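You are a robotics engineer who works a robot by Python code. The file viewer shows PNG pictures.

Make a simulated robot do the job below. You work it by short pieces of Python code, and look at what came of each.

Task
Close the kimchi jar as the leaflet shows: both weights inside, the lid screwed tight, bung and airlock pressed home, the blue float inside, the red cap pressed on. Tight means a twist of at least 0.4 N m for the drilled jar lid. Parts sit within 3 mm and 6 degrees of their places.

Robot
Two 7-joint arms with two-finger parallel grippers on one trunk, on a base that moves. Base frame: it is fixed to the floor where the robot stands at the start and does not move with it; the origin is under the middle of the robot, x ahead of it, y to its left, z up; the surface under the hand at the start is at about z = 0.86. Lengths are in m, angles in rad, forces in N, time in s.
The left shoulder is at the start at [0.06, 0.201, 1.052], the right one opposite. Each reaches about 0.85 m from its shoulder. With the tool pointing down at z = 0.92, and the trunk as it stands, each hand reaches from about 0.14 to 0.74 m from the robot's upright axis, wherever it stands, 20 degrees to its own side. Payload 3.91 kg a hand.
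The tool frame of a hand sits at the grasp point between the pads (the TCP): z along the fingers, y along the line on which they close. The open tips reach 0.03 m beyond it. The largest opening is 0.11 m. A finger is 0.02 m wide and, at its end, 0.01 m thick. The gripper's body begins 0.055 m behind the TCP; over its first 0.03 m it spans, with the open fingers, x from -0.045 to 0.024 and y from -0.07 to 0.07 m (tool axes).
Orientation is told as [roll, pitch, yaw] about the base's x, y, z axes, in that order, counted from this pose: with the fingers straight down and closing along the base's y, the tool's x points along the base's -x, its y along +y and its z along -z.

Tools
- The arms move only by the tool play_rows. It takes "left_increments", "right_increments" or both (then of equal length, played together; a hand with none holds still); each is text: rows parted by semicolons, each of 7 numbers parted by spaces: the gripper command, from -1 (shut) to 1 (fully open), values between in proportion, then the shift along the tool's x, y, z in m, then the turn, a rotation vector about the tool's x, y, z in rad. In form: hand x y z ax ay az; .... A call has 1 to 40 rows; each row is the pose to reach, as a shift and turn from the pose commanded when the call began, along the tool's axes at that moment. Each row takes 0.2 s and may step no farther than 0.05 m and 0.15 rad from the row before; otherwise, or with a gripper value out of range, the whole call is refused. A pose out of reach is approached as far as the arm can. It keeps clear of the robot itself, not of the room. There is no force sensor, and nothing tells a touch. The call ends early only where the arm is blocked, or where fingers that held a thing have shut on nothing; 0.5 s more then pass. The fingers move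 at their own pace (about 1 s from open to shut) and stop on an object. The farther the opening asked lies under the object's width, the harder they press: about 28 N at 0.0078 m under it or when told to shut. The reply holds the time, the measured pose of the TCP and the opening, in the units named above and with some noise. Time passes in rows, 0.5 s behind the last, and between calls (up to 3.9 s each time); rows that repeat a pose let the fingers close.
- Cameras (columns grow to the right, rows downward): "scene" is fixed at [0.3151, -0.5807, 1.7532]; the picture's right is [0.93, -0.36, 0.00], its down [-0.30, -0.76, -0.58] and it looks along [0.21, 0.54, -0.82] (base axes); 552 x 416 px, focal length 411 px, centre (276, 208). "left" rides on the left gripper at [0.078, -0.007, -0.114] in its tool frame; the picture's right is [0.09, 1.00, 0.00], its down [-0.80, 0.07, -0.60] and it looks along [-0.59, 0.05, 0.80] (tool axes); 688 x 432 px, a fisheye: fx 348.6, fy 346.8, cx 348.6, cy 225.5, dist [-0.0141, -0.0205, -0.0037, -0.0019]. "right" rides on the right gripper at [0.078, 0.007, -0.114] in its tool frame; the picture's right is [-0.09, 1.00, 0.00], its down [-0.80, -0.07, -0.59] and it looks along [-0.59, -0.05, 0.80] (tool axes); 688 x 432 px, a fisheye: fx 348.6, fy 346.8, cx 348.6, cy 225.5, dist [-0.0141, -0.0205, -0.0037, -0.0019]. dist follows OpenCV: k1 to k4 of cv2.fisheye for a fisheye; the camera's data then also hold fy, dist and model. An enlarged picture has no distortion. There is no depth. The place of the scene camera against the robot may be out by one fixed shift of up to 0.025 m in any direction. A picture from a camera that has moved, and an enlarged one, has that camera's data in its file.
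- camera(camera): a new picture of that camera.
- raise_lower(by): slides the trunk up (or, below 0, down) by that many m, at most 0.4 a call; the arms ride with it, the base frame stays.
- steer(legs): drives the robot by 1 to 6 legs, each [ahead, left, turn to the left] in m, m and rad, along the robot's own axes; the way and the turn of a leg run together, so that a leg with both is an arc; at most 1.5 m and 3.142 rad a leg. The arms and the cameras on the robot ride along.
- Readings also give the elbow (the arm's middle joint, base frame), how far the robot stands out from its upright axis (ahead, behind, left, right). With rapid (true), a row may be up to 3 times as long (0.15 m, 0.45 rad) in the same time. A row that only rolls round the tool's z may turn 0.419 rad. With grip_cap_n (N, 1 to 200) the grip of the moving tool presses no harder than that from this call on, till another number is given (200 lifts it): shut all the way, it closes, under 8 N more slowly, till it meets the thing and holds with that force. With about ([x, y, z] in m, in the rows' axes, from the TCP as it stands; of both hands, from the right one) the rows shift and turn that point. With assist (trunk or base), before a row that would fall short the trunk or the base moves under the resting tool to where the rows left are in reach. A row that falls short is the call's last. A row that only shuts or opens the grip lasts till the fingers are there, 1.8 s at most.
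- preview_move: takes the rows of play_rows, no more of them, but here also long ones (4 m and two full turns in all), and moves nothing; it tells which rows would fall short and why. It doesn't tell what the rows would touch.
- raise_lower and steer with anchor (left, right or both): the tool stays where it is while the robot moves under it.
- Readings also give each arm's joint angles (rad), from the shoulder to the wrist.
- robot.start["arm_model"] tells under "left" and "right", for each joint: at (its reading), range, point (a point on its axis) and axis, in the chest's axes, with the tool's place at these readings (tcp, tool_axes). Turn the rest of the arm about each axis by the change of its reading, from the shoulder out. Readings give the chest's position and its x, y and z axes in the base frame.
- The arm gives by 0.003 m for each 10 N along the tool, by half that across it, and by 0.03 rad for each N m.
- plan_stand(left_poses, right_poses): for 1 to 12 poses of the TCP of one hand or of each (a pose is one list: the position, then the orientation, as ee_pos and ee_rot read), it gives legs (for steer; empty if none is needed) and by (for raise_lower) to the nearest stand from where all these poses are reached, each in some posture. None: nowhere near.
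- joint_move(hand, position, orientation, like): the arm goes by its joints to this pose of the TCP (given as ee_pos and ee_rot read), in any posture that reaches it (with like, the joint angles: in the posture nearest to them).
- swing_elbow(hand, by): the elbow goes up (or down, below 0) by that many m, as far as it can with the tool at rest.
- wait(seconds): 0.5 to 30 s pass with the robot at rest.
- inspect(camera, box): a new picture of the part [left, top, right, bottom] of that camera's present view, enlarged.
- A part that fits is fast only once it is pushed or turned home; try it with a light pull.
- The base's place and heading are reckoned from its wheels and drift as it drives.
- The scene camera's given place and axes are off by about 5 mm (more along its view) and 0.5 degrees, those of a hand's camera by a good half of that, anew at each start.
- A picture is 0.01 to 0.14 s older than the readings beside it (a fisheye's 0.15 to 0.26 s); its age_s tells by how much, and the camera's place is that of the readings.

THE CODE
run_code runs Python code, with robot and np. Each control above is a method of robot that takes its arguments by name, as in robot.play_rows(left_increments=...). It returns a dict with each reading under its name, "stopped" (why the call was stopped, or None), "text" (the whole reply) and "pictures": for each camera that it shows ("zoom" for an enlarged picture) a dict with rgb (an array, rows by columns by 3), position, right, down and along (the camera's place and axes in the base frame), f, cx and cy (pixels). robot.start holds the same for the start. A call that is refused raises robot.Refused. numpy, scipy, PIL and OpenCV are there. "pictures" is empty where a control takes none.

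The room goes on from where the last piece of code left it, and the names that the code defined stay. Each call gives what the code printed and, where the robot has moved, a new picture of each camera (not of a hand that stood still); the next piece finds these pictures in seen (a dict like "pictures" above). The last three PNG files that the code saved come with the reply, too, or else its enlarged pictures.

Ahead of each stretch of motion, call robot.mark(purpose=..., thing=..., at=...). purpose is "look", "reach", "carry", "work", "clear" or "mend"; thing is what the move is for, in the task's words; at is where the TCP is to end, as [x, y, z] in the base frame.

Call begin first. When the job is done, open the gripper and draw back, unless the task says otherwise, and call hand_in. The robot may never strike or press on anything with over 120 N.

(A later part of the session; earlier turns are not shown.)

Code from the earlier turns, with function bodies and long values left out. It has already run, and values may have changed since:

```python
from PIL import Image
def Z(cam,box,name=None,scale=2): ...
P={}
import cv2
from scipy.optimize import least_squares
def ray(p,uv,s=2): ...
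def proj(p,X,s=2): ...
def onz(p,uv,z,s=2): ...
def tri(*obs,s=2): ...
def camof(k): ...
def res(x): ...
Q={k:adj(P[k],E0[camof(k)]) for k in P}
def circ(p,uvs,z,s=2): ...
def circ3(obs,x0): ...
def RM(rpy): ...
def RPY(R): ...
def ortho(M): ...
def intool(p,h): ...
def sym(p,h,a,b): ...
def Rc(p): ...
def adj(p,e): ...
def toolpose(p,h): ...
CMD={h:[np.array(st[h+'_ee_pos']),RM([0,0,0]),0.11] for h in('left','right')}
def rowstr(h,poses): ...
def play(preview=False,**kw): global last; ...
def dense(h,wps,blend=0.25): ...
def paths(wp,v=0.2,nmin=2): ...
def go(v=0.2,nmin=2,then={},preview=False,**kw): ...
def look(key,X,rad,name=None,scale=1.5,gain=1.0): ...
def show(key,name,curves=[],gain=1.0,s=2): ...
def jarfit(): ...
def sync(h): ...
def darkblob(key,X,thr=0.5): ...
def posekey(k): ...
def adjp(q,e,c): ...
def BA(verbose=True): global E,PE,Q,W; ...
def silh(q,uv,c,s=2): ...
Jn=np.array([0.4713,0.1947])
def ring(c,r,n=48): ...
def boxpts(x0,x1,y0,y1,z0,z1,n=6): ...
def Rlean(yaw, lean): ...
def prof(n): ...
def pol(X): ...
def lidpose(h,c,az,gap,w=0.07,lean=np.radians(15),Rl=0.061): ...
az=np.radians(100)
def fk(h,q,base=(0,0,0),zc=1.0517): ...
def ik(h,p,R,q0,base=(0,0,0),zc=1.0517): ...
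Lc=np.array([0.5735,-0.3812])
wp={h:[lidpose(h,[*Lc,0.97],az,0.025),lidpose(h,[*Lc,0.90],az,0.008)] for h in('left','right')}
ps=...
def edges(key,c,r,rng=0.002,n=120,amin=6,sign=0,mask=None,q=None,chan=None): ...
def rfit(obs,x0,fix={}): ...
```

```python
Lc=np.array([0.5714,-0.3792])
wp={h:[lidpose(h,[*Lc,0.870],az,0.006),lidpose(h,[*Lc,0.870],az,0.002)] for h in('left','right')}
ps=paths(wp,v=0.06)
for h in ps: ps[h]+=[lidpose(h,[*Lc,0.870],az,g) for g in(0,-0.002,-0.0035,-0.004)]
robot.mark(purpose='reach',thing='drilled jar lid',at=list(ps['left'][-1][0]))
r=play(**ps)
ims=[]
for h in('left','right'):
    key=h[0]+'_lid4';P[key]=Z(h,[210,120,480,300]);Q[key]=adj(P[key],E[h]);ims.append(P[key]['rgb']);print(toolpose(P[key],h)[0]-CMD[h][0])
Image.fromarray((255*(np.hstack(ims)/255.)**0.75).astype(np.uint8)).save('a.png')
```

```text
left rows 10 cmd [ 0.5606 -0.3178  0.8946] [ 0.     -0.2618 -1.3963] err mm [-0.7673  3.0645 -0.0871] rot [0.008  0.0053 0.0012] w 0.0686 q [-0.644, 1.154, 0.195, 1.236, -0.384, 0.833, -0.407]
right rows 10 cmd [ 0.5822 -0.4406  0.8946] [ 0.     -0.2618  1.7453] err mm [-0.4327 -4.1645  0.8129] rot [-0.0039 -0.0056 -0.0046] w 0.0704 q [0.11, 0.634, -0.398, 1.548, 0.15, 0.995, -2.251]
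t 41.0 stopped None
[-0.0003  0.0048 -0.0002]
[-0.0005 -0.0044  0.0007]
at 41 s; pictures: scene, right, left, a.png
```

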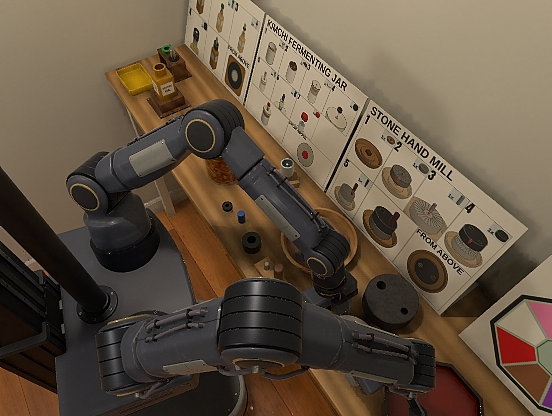

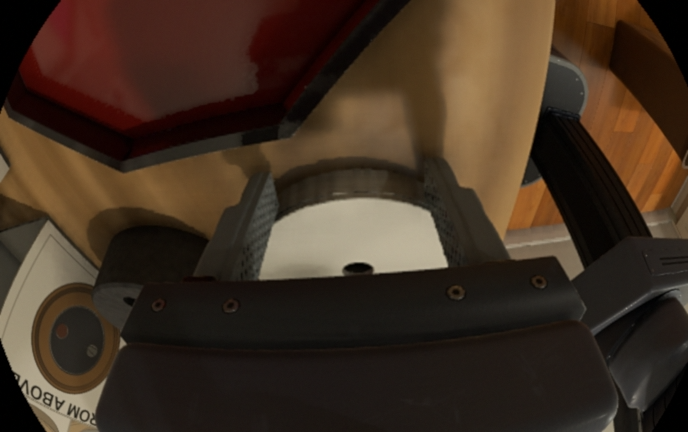

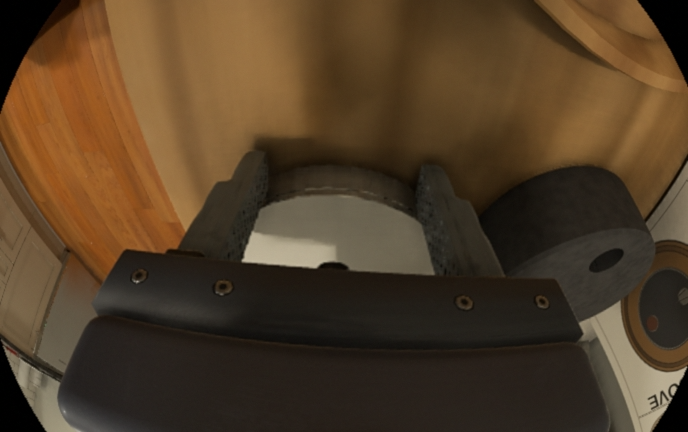

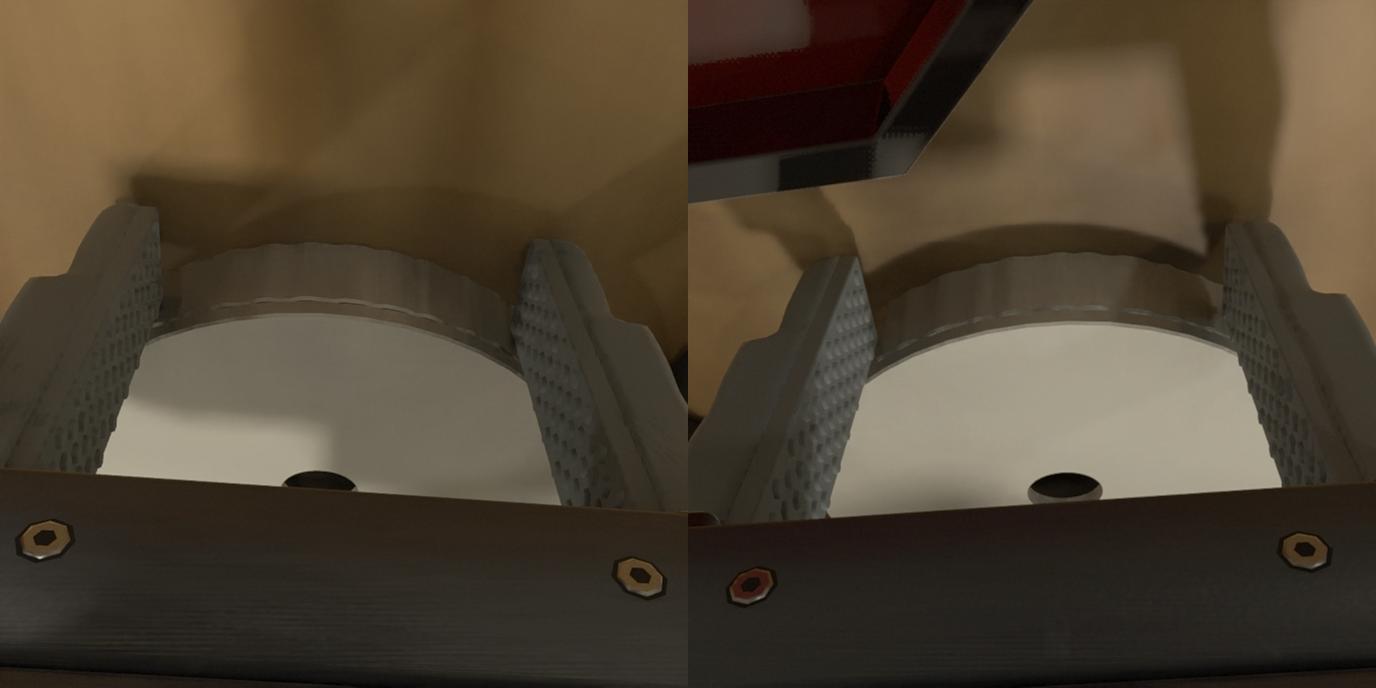

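```python
wp={h:[lidpose(h,[*Lc,0.895],az,-0.004)] for h in('left','right')}
robot.mark(purpose='carry',thing='drilled jar lid',at=list(wp['left'][-1][0]))
r=go(v=0.045,**wp)
def both(tag,box=[210,120,480,300]):
    ims=[]
    for h in('left','right'):
        key=h[0]+'_'+tag;P[key]=Z(h,box);Q[key]=adj(P[key],E[h]);ims.append(P[key]['rgb']);print(toolpose(P[key],h)[0]-CMD[h][0])
    Image.fromarray((255*(np.hstack(ims)/255.)**0.75).astype(np.uint8)).save('a.png')
both('lid5')
```

```text
left rows 6 cmd [ 0.5606 -0.3178  0.9196] [ 0.     -0.2618 -1.3963] err mm [-1.5673  3.3645 -1.5871] rot [ 0.0133  0.0043 -0.0032] w 0.0691 q [-0.654, 1.117, 0.204, 1.222, -0.375, 0.887, -0.408]
right rows 6 cmd [ 0.5822 -0.4406  0.9196] [ 0.     -0.2618  1.7453] err mm [-0.4327 -4.1645 -0.0871] rot [-0.0055 -0.0078 -0.0071] w 0.0705 q [0.068, 0.592, -0.431, 1.539, 0.148, 1.049, -2.239]
t 42.7 stopped None
[-0.0006  0.0046 -0.0012]
[-0.0004 -0.004   0.0009]
at 43 s; pictures: scene, right, left, a.png
```

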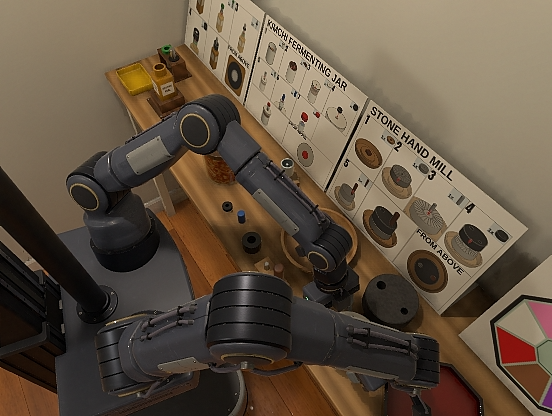

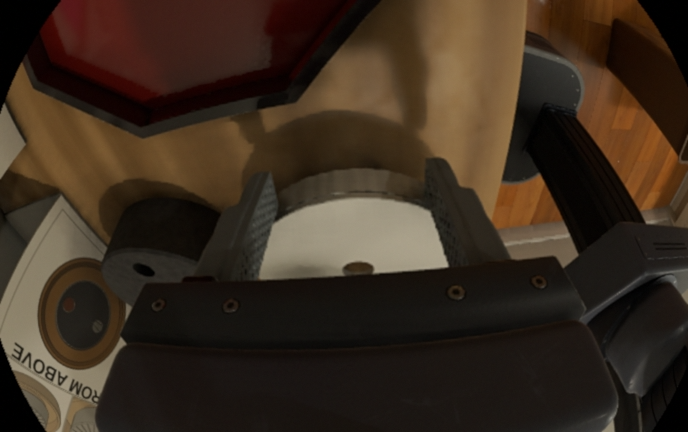

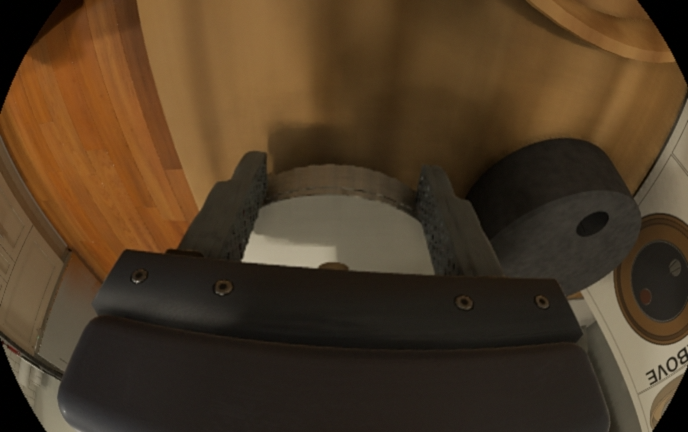

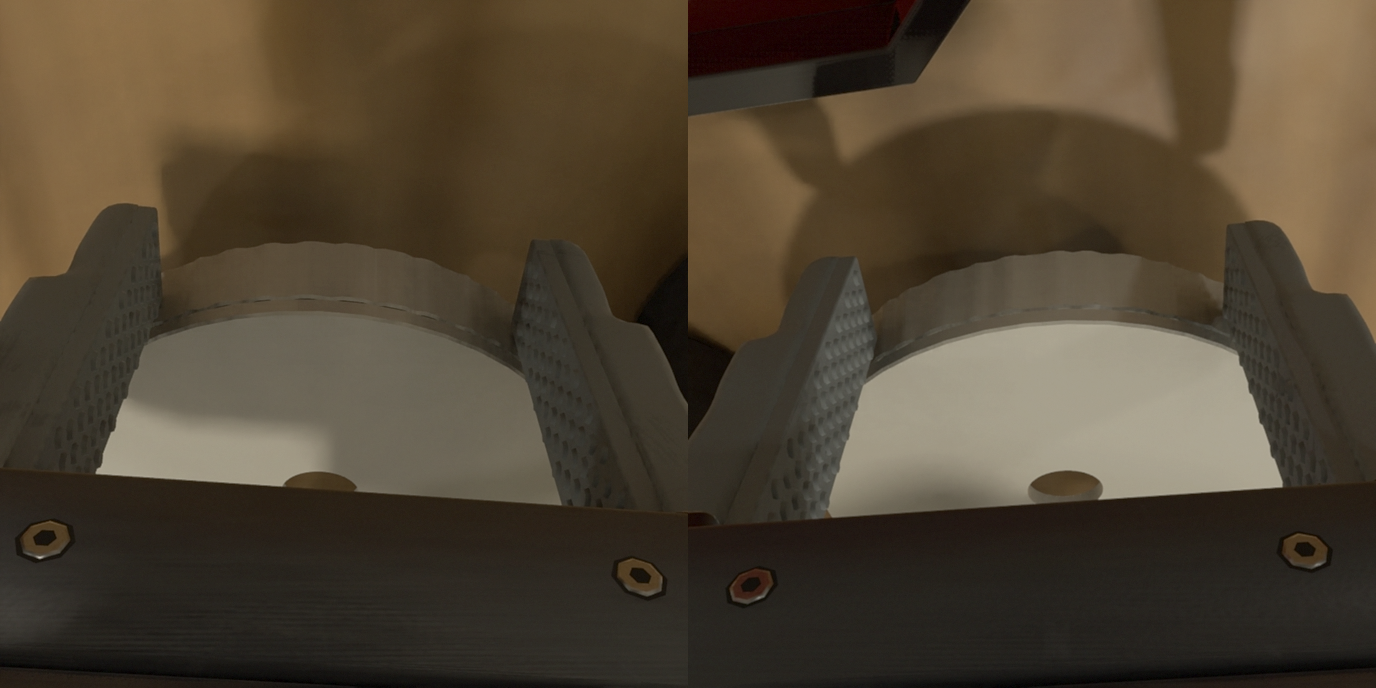

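```python
wp={h:[lidpose(h,c,az,-0.004) for c in([0.567,-0.35,0.985],[0.525,-0.03,1.035],[*Jn,1.035],[*Jn,1.027])] for h in('left','right')}
robot.mark(purpose='carry',thing='drilled jar lid',at=list(wp['left'][-1][0]))
r=go(v=0.12,**wp)
for h in('left','right'):
    key=h[0]+'_lid6';P[key]=Z(h,[235,80,460,280]);Q[key]=adj(P[key],E[h]);show(key,h+'.png',gain=1.4,s=2);print(toolpose(P[key],h)[0]-CMD[h][0])
```

```text
left rows 31 cmd [0.4605 0.2561 1.0516] [ 0.     -0.2618 -1.3963] err mm [-2.9673  5.3645 -1.4871] rot [ 0.0075 -0.0036  0.0025] w 0.0693 q [0.346, 0.014, -0.082, 1.815, -0.073, 1.227, -1.806]
right rows 31 cmd [0.4821 0.1333 1.0516] [ 0.     -0.2618  1.7453] err mm [-0.5327 -2.3645  0.4129] rot [-0.0123  0.0018 -0.0003] w 0.0708 q [-1.023, 0.895, -0.183, 1.204, 0.124, 1.161, -0.894]
t 49.1 stopped None
[-0.0015  0.0066 -0.0008]
[-0.0002 -0.0025 -0.0001]
at 49 s; pictures: scene, right, left, left.png, right.png
```

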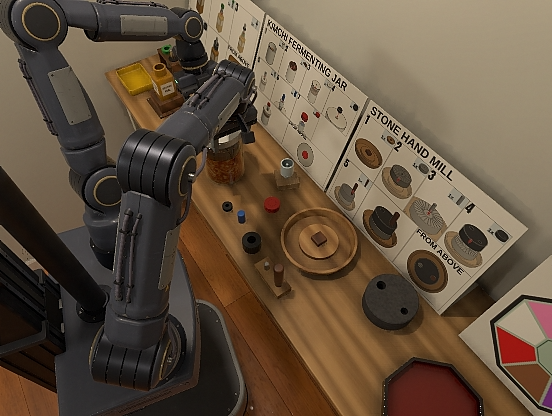

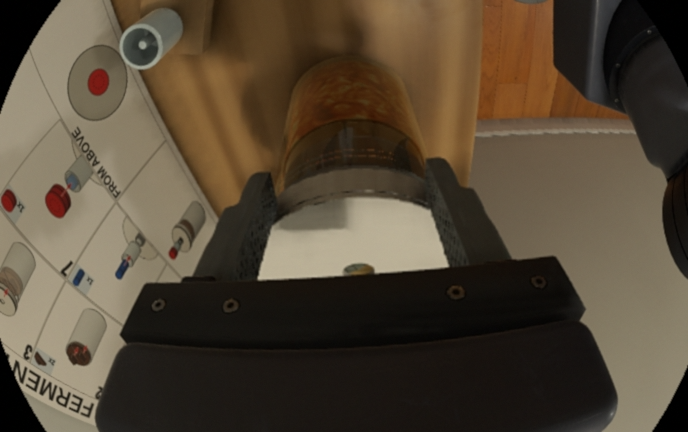

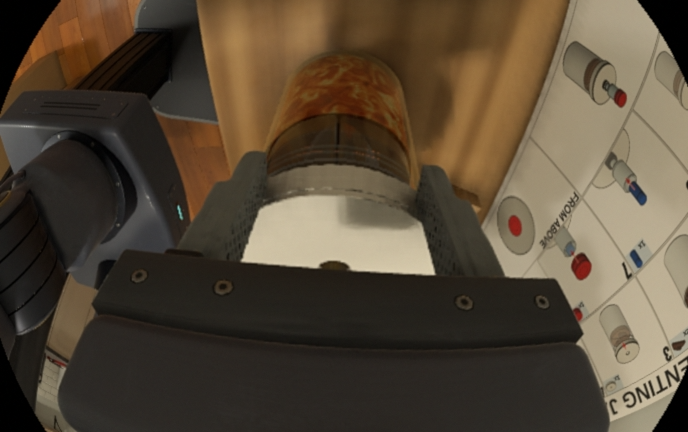

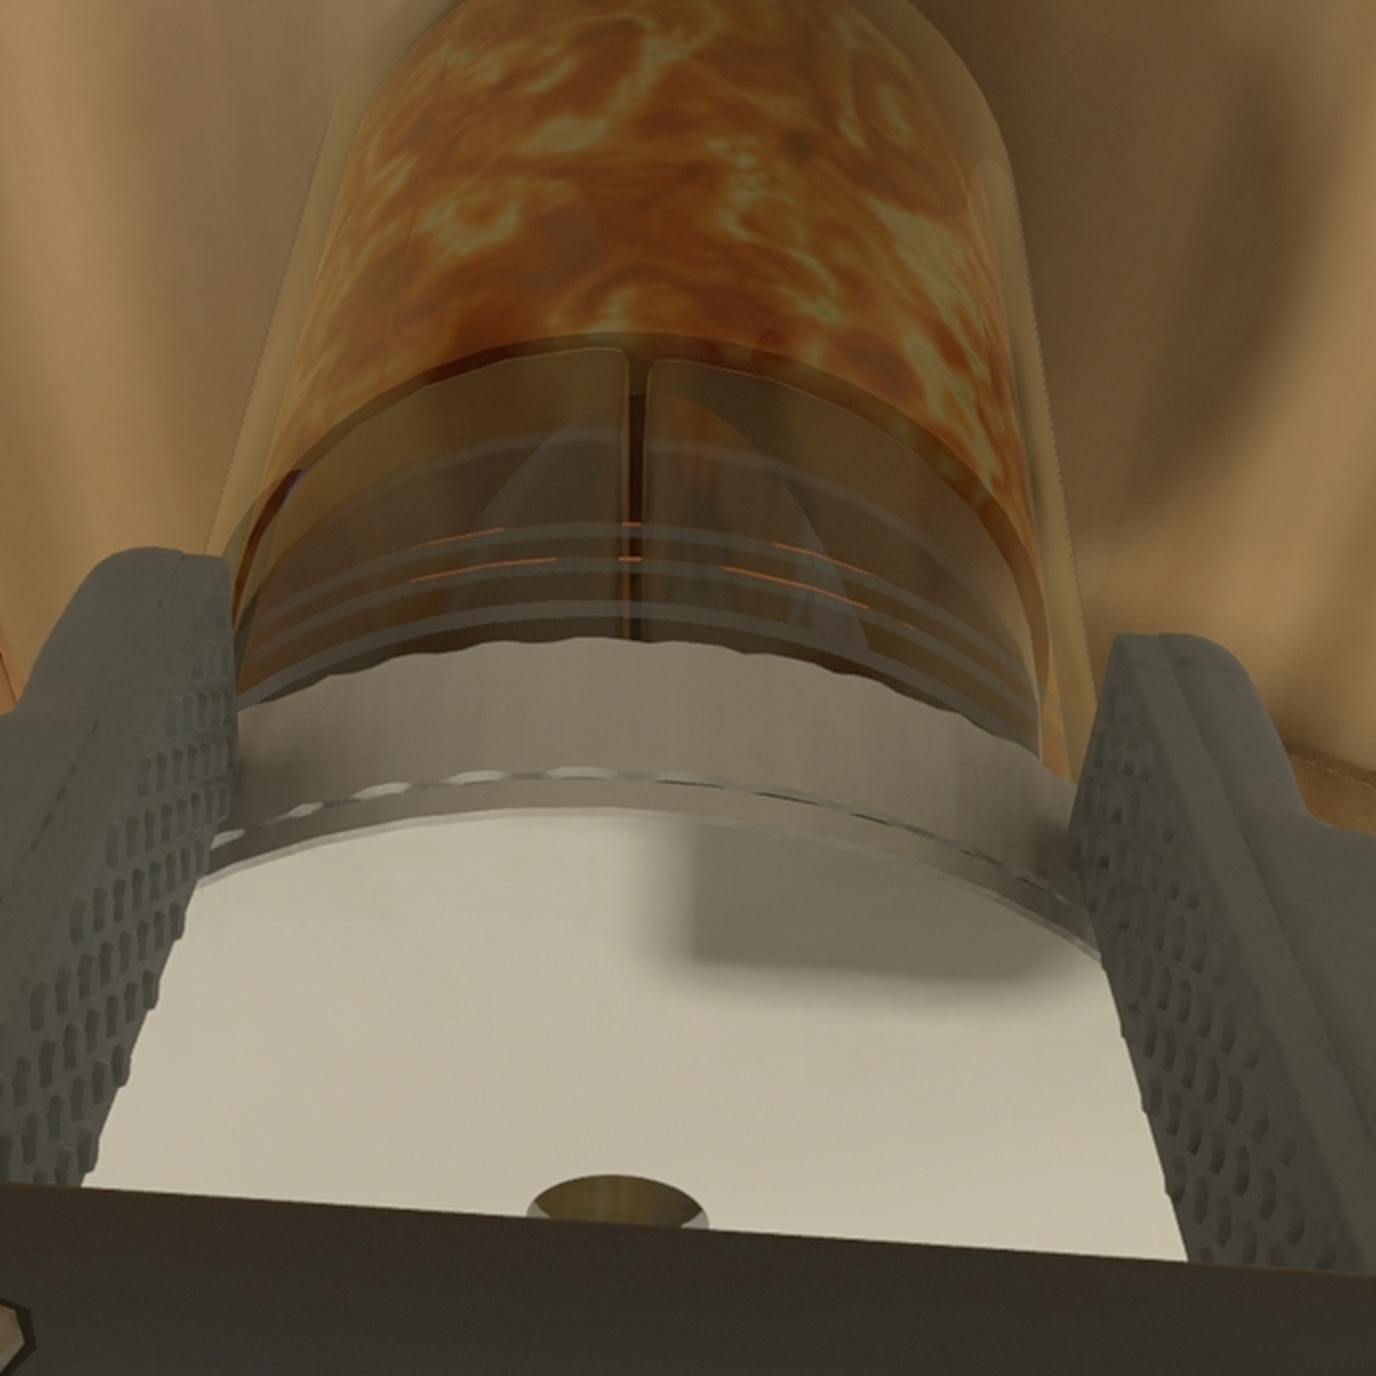

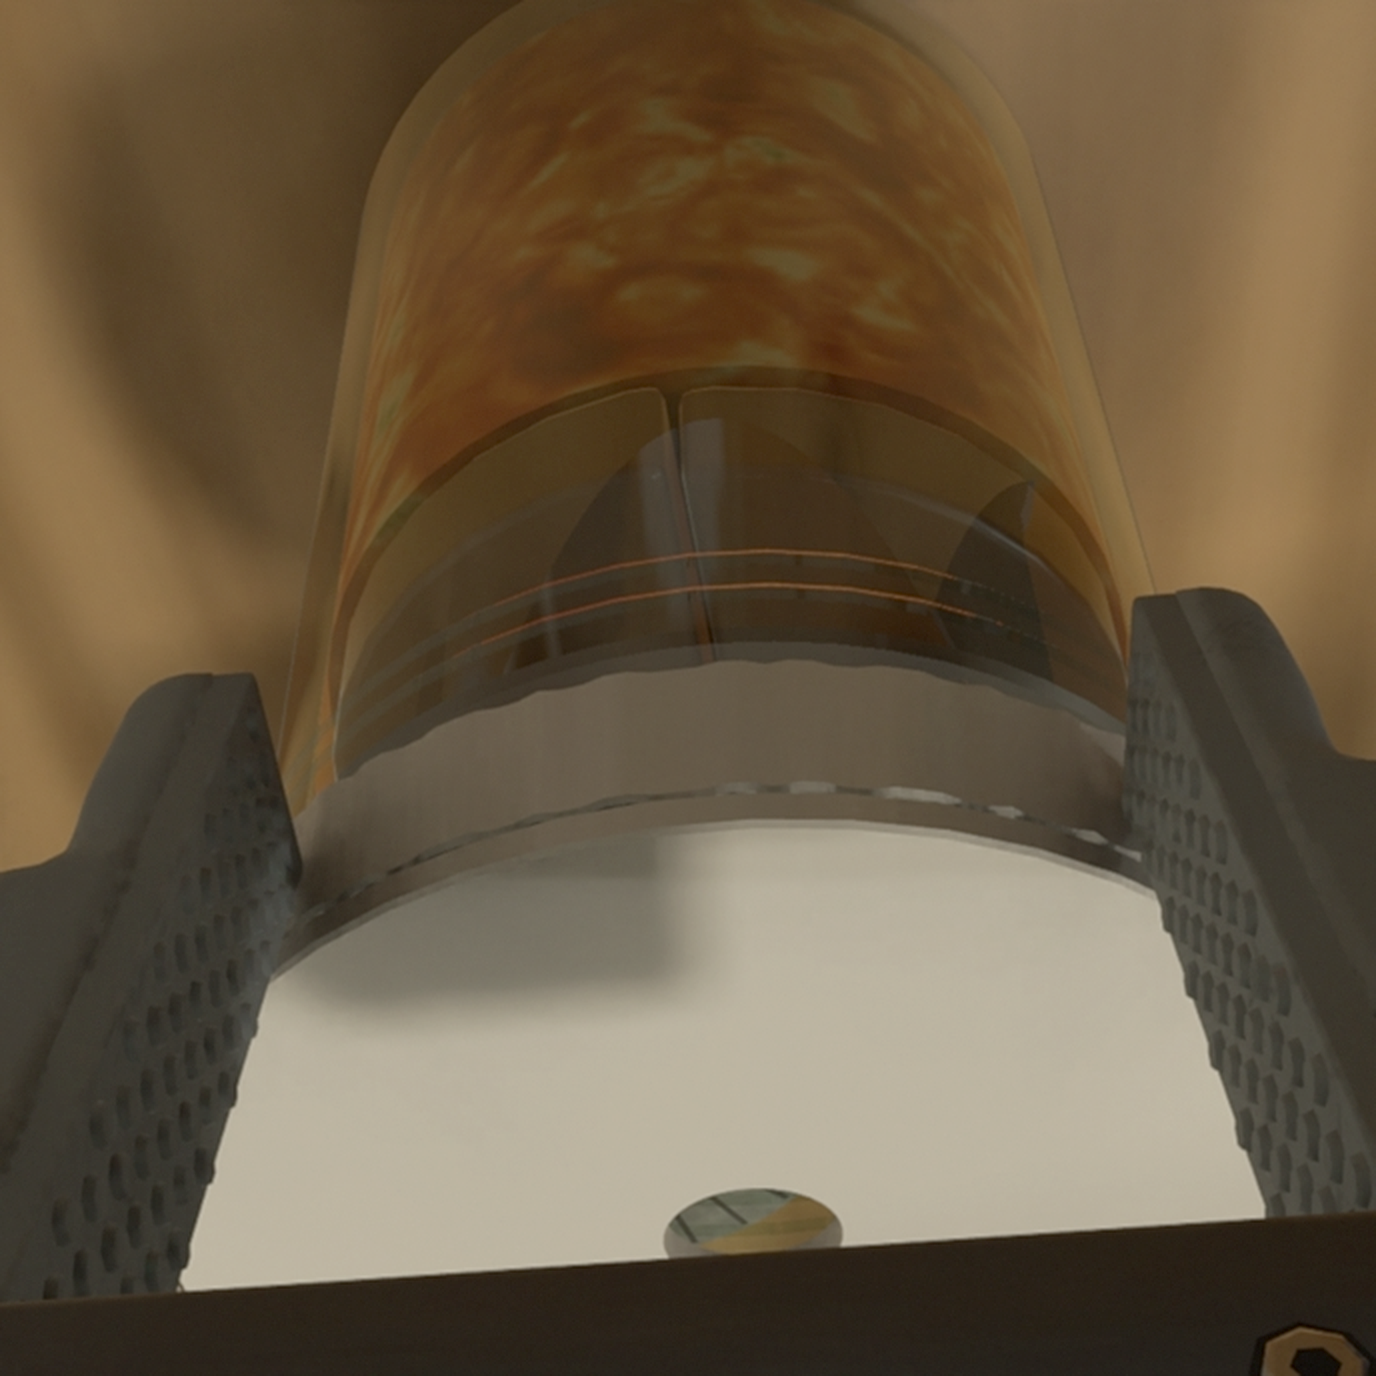

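```python
ql,qr=Q['l_lid6'],Q['r_lid6']
def cylfit(obs,c0,r=None):
    def f(x):
        o_=[]
        for q,uvs in obs:
            for uv in uvs:
                o,d=ray(q,uv);n=np.array([-d[1],d[0]]);n/=np.linalg.norm(n);o_.append(abs((o[:2]-x[:2])@n)-(x[2] if r is None else r))
        return np.array(o_)*1000
    s=least_squares(f,list(c0[:2])+([c0[2]] if r is None else []));return s.x,np.abs(s.fun).max().round(2)
sl=[(334,110),(270,335),(208,548),(1017,210),(1050,420),(1090,680)];sr=[(360,235),(320,500),(283,735),(1048,220),(1100,400),(1153,585)]
print('sil',cylfit([(ql,sl)],Jn,0.055),cylfit([(qr,sr)],Jn,0.055),cylfit([(ql,sl),(qr,sr)],[*Jn,0.055]))
tl=[(412,581),(480,567),(555,559),(630,558),(726,568),(800,585),(868,607)];tr=[(465,648),(560,613),(680,589),(770,584),(860,589),(940,604)]
print('thread',circ3([(ql,tl),(qr,tr)],[*Jn,1.0,.056]),rfit([(ql,tl),(qr,tr)],[*Jn,1.0,.056],{3:0.056}))
tl=[(240,694),(400,633),(600,601),(760,613),(900,654)];tr=[(400,733),(550,672),(720,644),(820,643),(960,660),(1080,700)]
print('rim',rfit([(ql,tl),(qr,tr)],[*Jn,1.0,.056],{3:0.055}))
tl=[(200,880),(300,845),(450,815),(600,808),(750,822),(900,859),(1090,946)];tr=[(275,972),(400,903),(550,847),(750,819),(900,822),(1050,852),(1150,887)]
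print('lidtop',circ3([(ql,tl),(qr,tr)],[*Jn,1.035,.061]),rfit([(ql,tl),(qr,tr)],[*Jn,1.035,.061],{3:0.061}))
tl=[(330,676),(410,654),(500,641),(590,637),(680,640),(775,655),(865,677),(955,712)];tr=[(450,717),(535,690),(625,670),(715,660),(805,658),(895,665),(985,683),(1065,712)]
print('lidbot',circ3([(ql,tl),(qr,tr)],[*Jn,1.017,.061]),rfit([(ql,tl),(qr,tr)],[*Jn,1.017,.061],{3:0.0618}))
print('hole',tri((ql,(618,1219)),(qr,(754,1236))))
```

```text
sil (array([0.4693, 0.1986]), np.float64(0.11)) (array([0.4698, 0.1949]), np.float64(0.21)) (array([0.4696, 0.1968, 0.0556]), np.float64(0.22))
thread (array([0.4698, 0.1964, 1.0002, 0.0566]), array([-0.0559, -0.0704, -0.0439,  0.0359,  0.0612,  0.0007,  0.0679, -0.0283, -0.068 , -0.0365, -0.0209,  0.0807,  0.0775])) (array([0.4699, 0.1965, 0.9994, 0.056 ]), 13, 13)
rim (array([0.47  , 0.1977, 1.005 , 0.055 ]), 4, 11)
lidtop (array([0.4702, 0.196 , 1.0351, 0.0607]), array([-0.1737, -0.3056, -0.1727, -0.0326,  0.0469,  0.0437,  0.6568, -0.2721, -0.6508,  0.0292,  0.1763,  0.3579,  0.1127,  0.184 ])) (array([0.4705, 0.1959, 1.0353, 0.061 ]), 10, 14)
lidbot (array([0.4706, 0.1964, 1.0155, 0.0608]), array([-0.0599,  0.0226, -0.0467, -0.0867,  0.0575, -0.0414,  0.0868,  0.0695,  0.0047, -0.1377, -0.0668, -0.0548,  0.056 ,  0.1661,  0.1595, -0.1288])) (array([0.4705, 0.1963, 1.0167, 0.0618]), 15, 16)
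hole (array([0.4702, 0.1975, 1.0354]), [np.float64(0.3), np.float64(0.3)])
at 49 s; pictures: none, as the robot has not moved
```

```python
Jc=Jn+[-0.0006,0]
wp={h:[lidpose(h,[*Jc,1.009],az,-0.004)] for h in('left','right')}
robot.mark(purpose='carry',thing='drilled jar lid',at=list(wp['left'][-1][0]))
r=go(v=0.025,**wp)
both('lid7',[235,80,460,280])
```

```text
left rows 6 cmd [0.4599 0.2561 1.0336] [ 0.     -0.2618 -1.3963] err mm [-1.0673  5.6645  1.8129] rot [ 0.009  -0.0004  0.0048] w 0.0694 q [0.353, 0.033, -0.089, 1.847, -0.075, 1.175, -1.817]
right rows 6 cmd [0.4815 0.1333 1.0336] [ 0.     -0.2618  1.7453] err mm [-1.0327 -1.9645  2.2129] rot [-0.0123  0.0018 -0.0003] w 0.0708 q [-1.016, 0.909, -0.178, 1.236, 0.124, 1.117, -0.901]
t 50.5 stopped None
[-0.0018  0.0051  0.0015]
[ 0.0005 -0.003   0.0013]
at 51 s; pictures: scene, right, left, a.png
```

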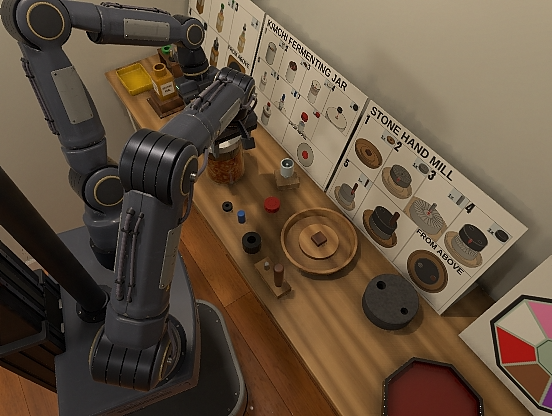

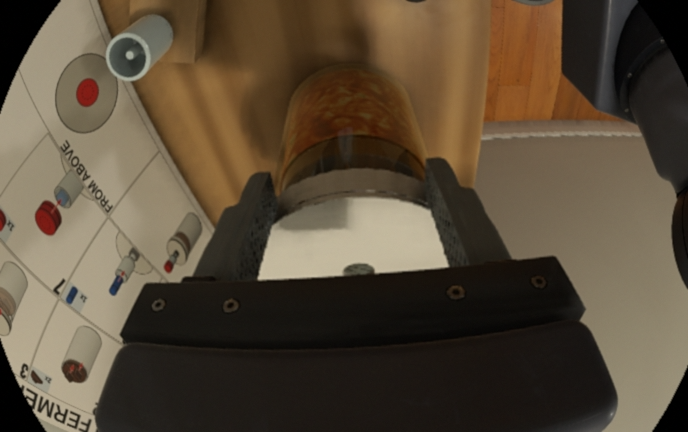

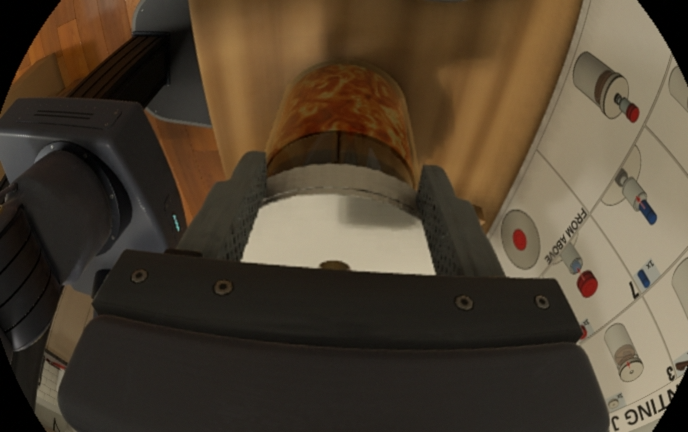

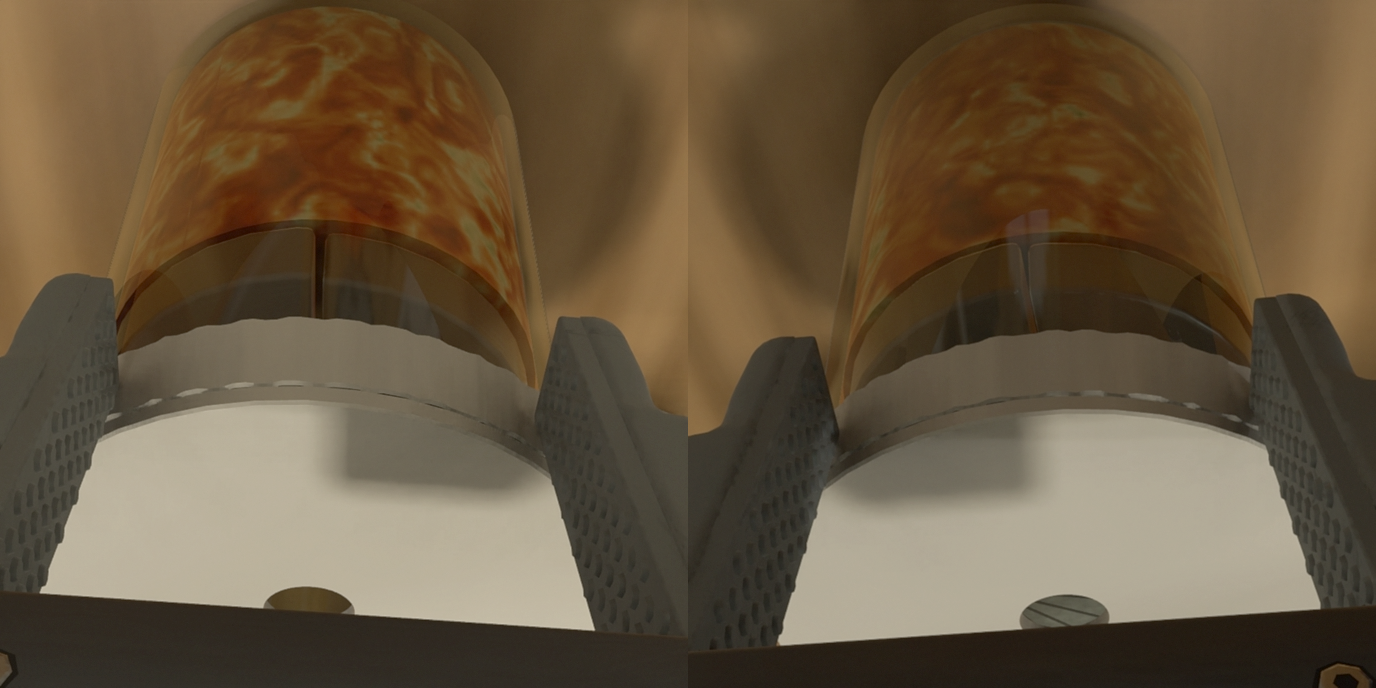

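```python
def lidheight(kl,kr):
    o=[]
    for nm,z,r_,sg,ch,rng in(('kimchi',0.9605,0.052,1,[1,0,-1],0.002),('lidtop',ZL,0.0605,-1,None,0.003)):
        obs=[]
        for key in(kl,kr):
            a0=np.arctan2(*(Q[key]['position'][:2]-JT)[::-1])
            obs.append((Q[key],edges(key,[*JT,z],r_,rng=rng,n=240,sign=sg,chan=ch,mask=lambda a,uv:np.cos(a-a0)>0.85)))
        o.append(rfit(obs,[*JT,z,r_],{3:r_}));print(nm,o[-1])
    print('lid top above kimchi',o[1][0][2]-o[0][0][2])
JT=np.array([0.4698,0.1965]);ZL=1.035;lidheight('l_lid6','r_lid6');ZL=1.019;lidheight('l_lid7','r_lid7')
s_=prof(14)[0]
ps={h:[lidpose(h,[*(Jc+s*np.array([-0.0012,0.0008])),1.009-0.0005*s],az-s*1.0,-0.004+0.0005*s) for s in s_] for h in('left','right')}
r=play(preview=True,**ps)
assert 'every row' in r['text']
robot.mark(purpose='work',thing='drilled jar lid',at=list(ps['left'][-1][0]))
r=play(**ps);Jc2=Jc+[-0.0012,0.0008];az2=az-1.0
both('lid8',[235,80,460,280]);lidheight('l_lid8','r_lid8')
```

```text
kimchi (array([0.4696, 0.1966, 0.9575, 0.052 ]), 64, 70)
lidtop (array([0.4701, 0.196 , 1.0349, 0.0605]), 53, 76)
lid top above kimchi 0.07738178306407995
kimchi (array([0.4699, 0.1952, 0.9599, 0.052 ]), 82, 84)
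lidtop (array([0.4702, 0.1951, 1.0186, 0.0605]), 60, 77)
lid top above kimchi 0.0587901275444781
every row is in reach
left rows 14 cmd [0.5157 0.2381 1.0331] [ 0.     -0.2618 -2.3963] err mm [0.6894 3.8517 1.4129] rot [ 0.0039 -0.0084  0.009 ] w 0.0694 q [0.291, 0.298, 0.047, 1.578, -0.225, 1.407, -2.548]
right rows 14 cmd [0.4233 0.1529 1.0331] [ 0.     -0.2618  0.7453] err mm [-2.5894 -1.4517  0.6129] rot [-0.0101  0.0067 -0.0041] w 0.0709 q [-1.447, 0.925, -0.531, 1.384, 0.202, 0.991, 0.197]
t 53.8 stopped None
[0.0013 0.0039 0.0014]
[-0.0031 -0.0026  0.0012]
kimchi (array([0.4691, 0.1954, 0.9608, 0.052 ]), 58, 85)
lidtop (array([0.4703, 0.1959, 1.0173, 0.0605]), 44, 83)
lid top above kimchi 0.05655584025579641
at 54 s; pictures: scene, right, left, a.png
```

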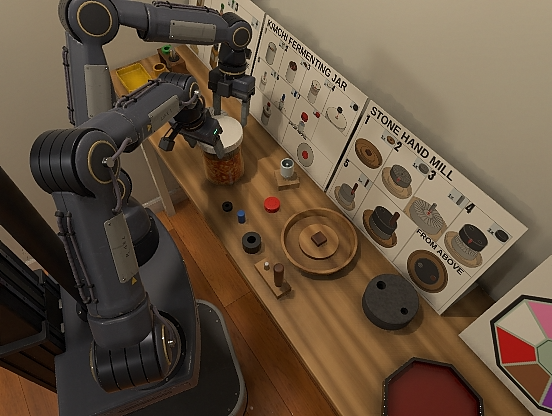

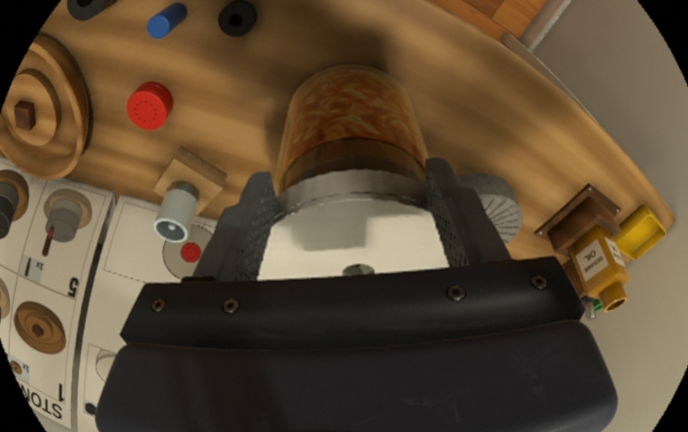

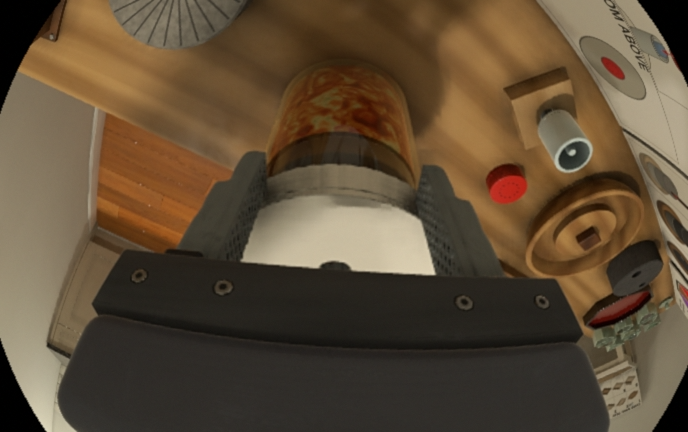

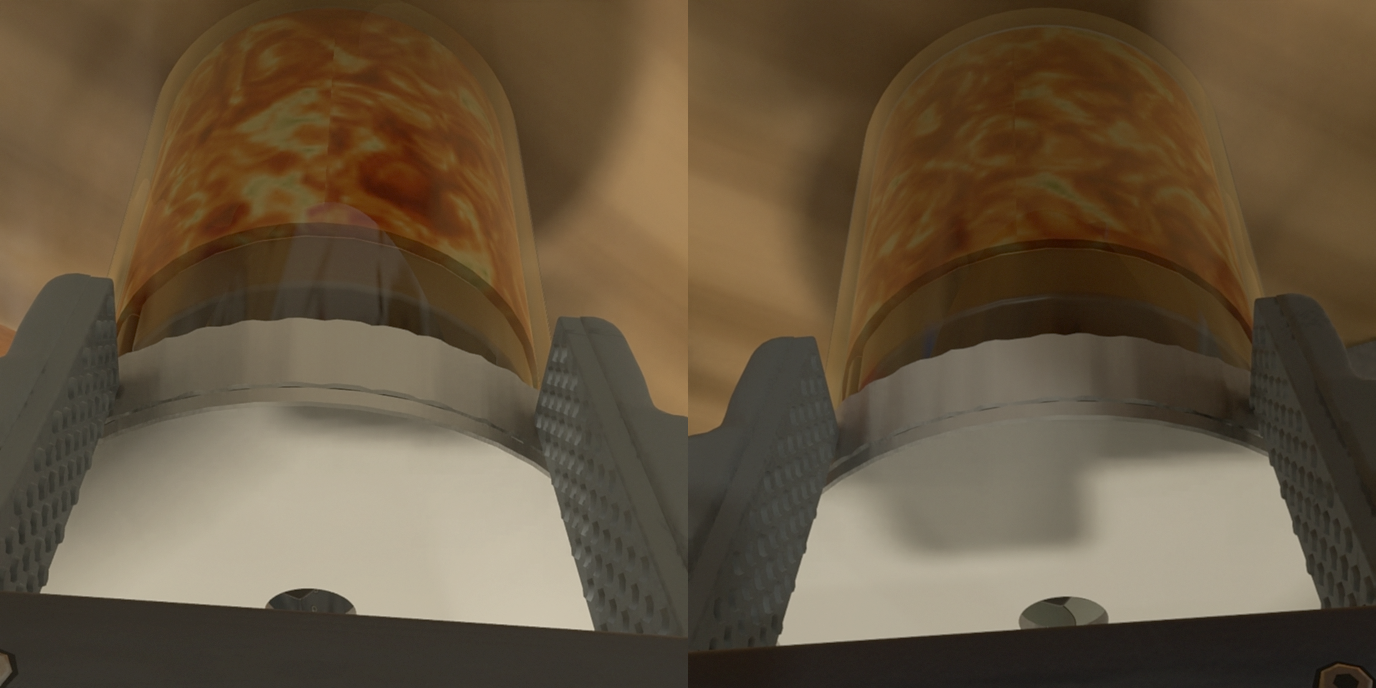

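```python
JT=np.array([0.4698,0.1957])
def holdpose(a,z=0.96,w=0.11,lean=np.radians(65),A=np.radians(240),lat=0):
    R=Rlean(A-np.pi,lean);d=np.array([np.cos(A),np.sin(A),0])
    return (np.array([*JT,z])+a*d-R@[-0.0095,-lat,0.028],R,w)
l1=lidpose('left',[*Jc2,1.0095],az2,0.005);r1=lidpose('right',[*Jc2,1.0095],az2,0.007)
l2=lidpose('left',[*Jc2,1.037],az2,0.005)
wp={'left':[l1,l2,([*JT,1.06],[0,0,az2-np.pi+0.9],0.09)],'right':[(r1[0],r1[1],0.085),holdpose(0.05,0.985,0.11,np.radians(40),np.radians(232)),holdpose(0.036)]}
ps=paths(wp,v=0.18);r=play(preview=True,**ps)
assert 'every row' in r['text']
robot.mark(purpose='reach',thing='kimchi jar',at=list(ps['right'][-1][0]))
r=play(**ps);print([l for l in r['text'].split('\n') if 'allow' in l])
P['r_h1']=Z('right',[190,60,510,290]);Q['r_h1']=adj(P['r_h1'],E['right']);show('r_h1','a.png',[ring([*JT,0.9605],0.052,36)],gain=1.4,s=1.5);print(toolpose(P['r_h1'],'right')[0]-CMD['right'][0])
```

```text
every row is in reach
left rows 13 cmd [0.4698 0.1957 1.06  ] [ 0.      0.     -1.4963] err mm [-0.9 -0.3 -0.8] rot [-0.0021  0.0018  0.0023] w 0.0887 q [0.103, 0.021, 0.059, 1.895, -0.372, 1.232, -1.41]
right rows 13 cmd [0.4371 0.1391 0.9632] [ 0.     -1.1345  1.0472] err mm [-2.0043 -0.2693  1.2766] rot [ 0.0017  0.0039 -0.0021] w 0.108 q [-1.145, 0.899, -0.188, 2.093, -0.028, -0.675, -0.024]
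t 57.6 stopped None
["left joints allow a turn about the tool's z of: [1.571, -4.363]", "right joints allow a turn about the tool's z of: [5.236, -1.396]"]
[-0.0016 -0.0002  0.0008]
at 58 s; pictures: scene, right, left, a.png
```

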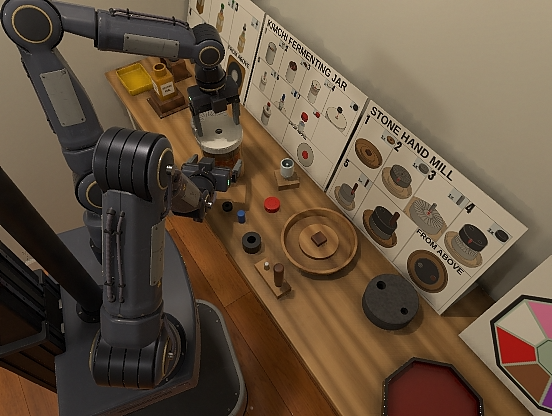

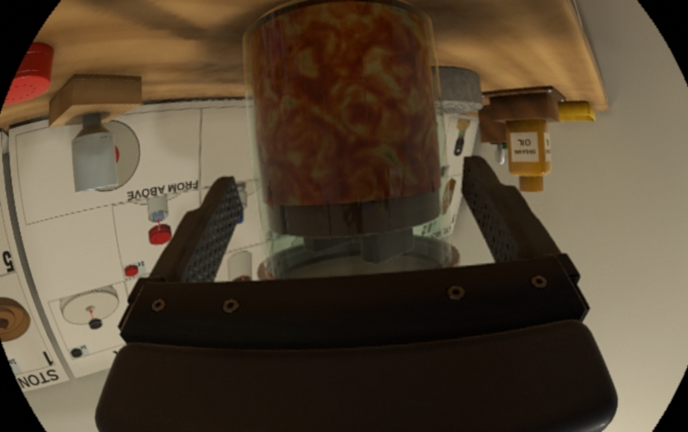

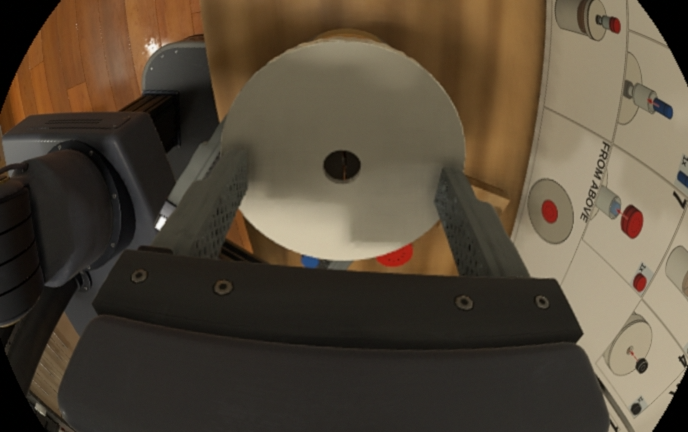

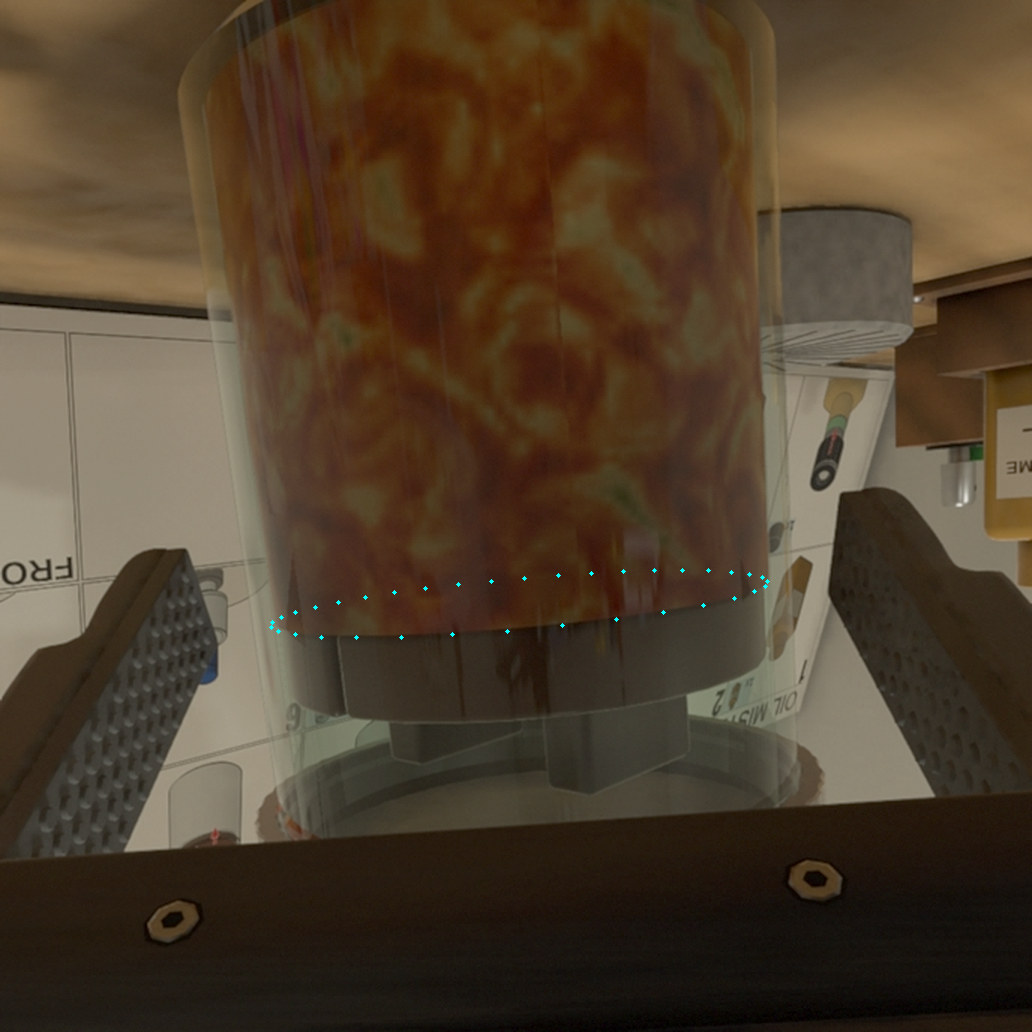

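```python
q=Q['r_h1'];k=2/1.5
c,e=cylfit([(q,np.array([(183,120),(208,300),(240,520),(268,720),(776,80),(780,200),(788,500),(795,700)])*k)],JT,0.055);print(c,e)
tp,tR=toolpose(P['r_h1'],'right');print('jar in tool',tR.T@(np.array([*c,0.96])-tp),'corner gap',(c-(tp+tR@[-0.0095,0,0.028])[:2])@[0.5,0.866])
look('l_top',[*JT,1.017],0.065)
print('lid',rfit([(Q['l_top'],edges('l_top',[*JT,1.0175],0.0607,rng=0.003,sign=-1,chan=[0,0,1]))],[*JT,1.0175,0.0607],{3:0.0608}),rfit([(Q['l_top'],edges('l_top',[*JT,1.0175],0.0094,rng=0.003,sign=1))],[*JT,1.0175,0.0094],{2:1.0175}),toolpose(P['l_top'],'left')[0])
look('r_air',[*W['pin'][:2],0.905],0.045);show('r_air','a.png',[W['pin']],gain=1.5,s=1.3)
P['r_e1']=Z('right',[420,220,480,280]);Q['r_e1']=adj(P['r_e1'],E['right']);show('r_e1','b.png',[ring([*c,0.9985],0.0615,90)],gain=1.7,s=1)
```

```text
[0.4676 0.1936] 0.13
jar in tool [-0.0232 -0.0002  0.0591] corner gap 0.034033696087449904
lid (array([0.4699, 0.195 , 1.0184, 0.0608]), 73, 107) (array([0.4699, 0.1953, 1.0175, 0.0084]), 72, 120) [0.4707 0.1958 1.0583]
at 58 s; pictures: a.png, b.png
```

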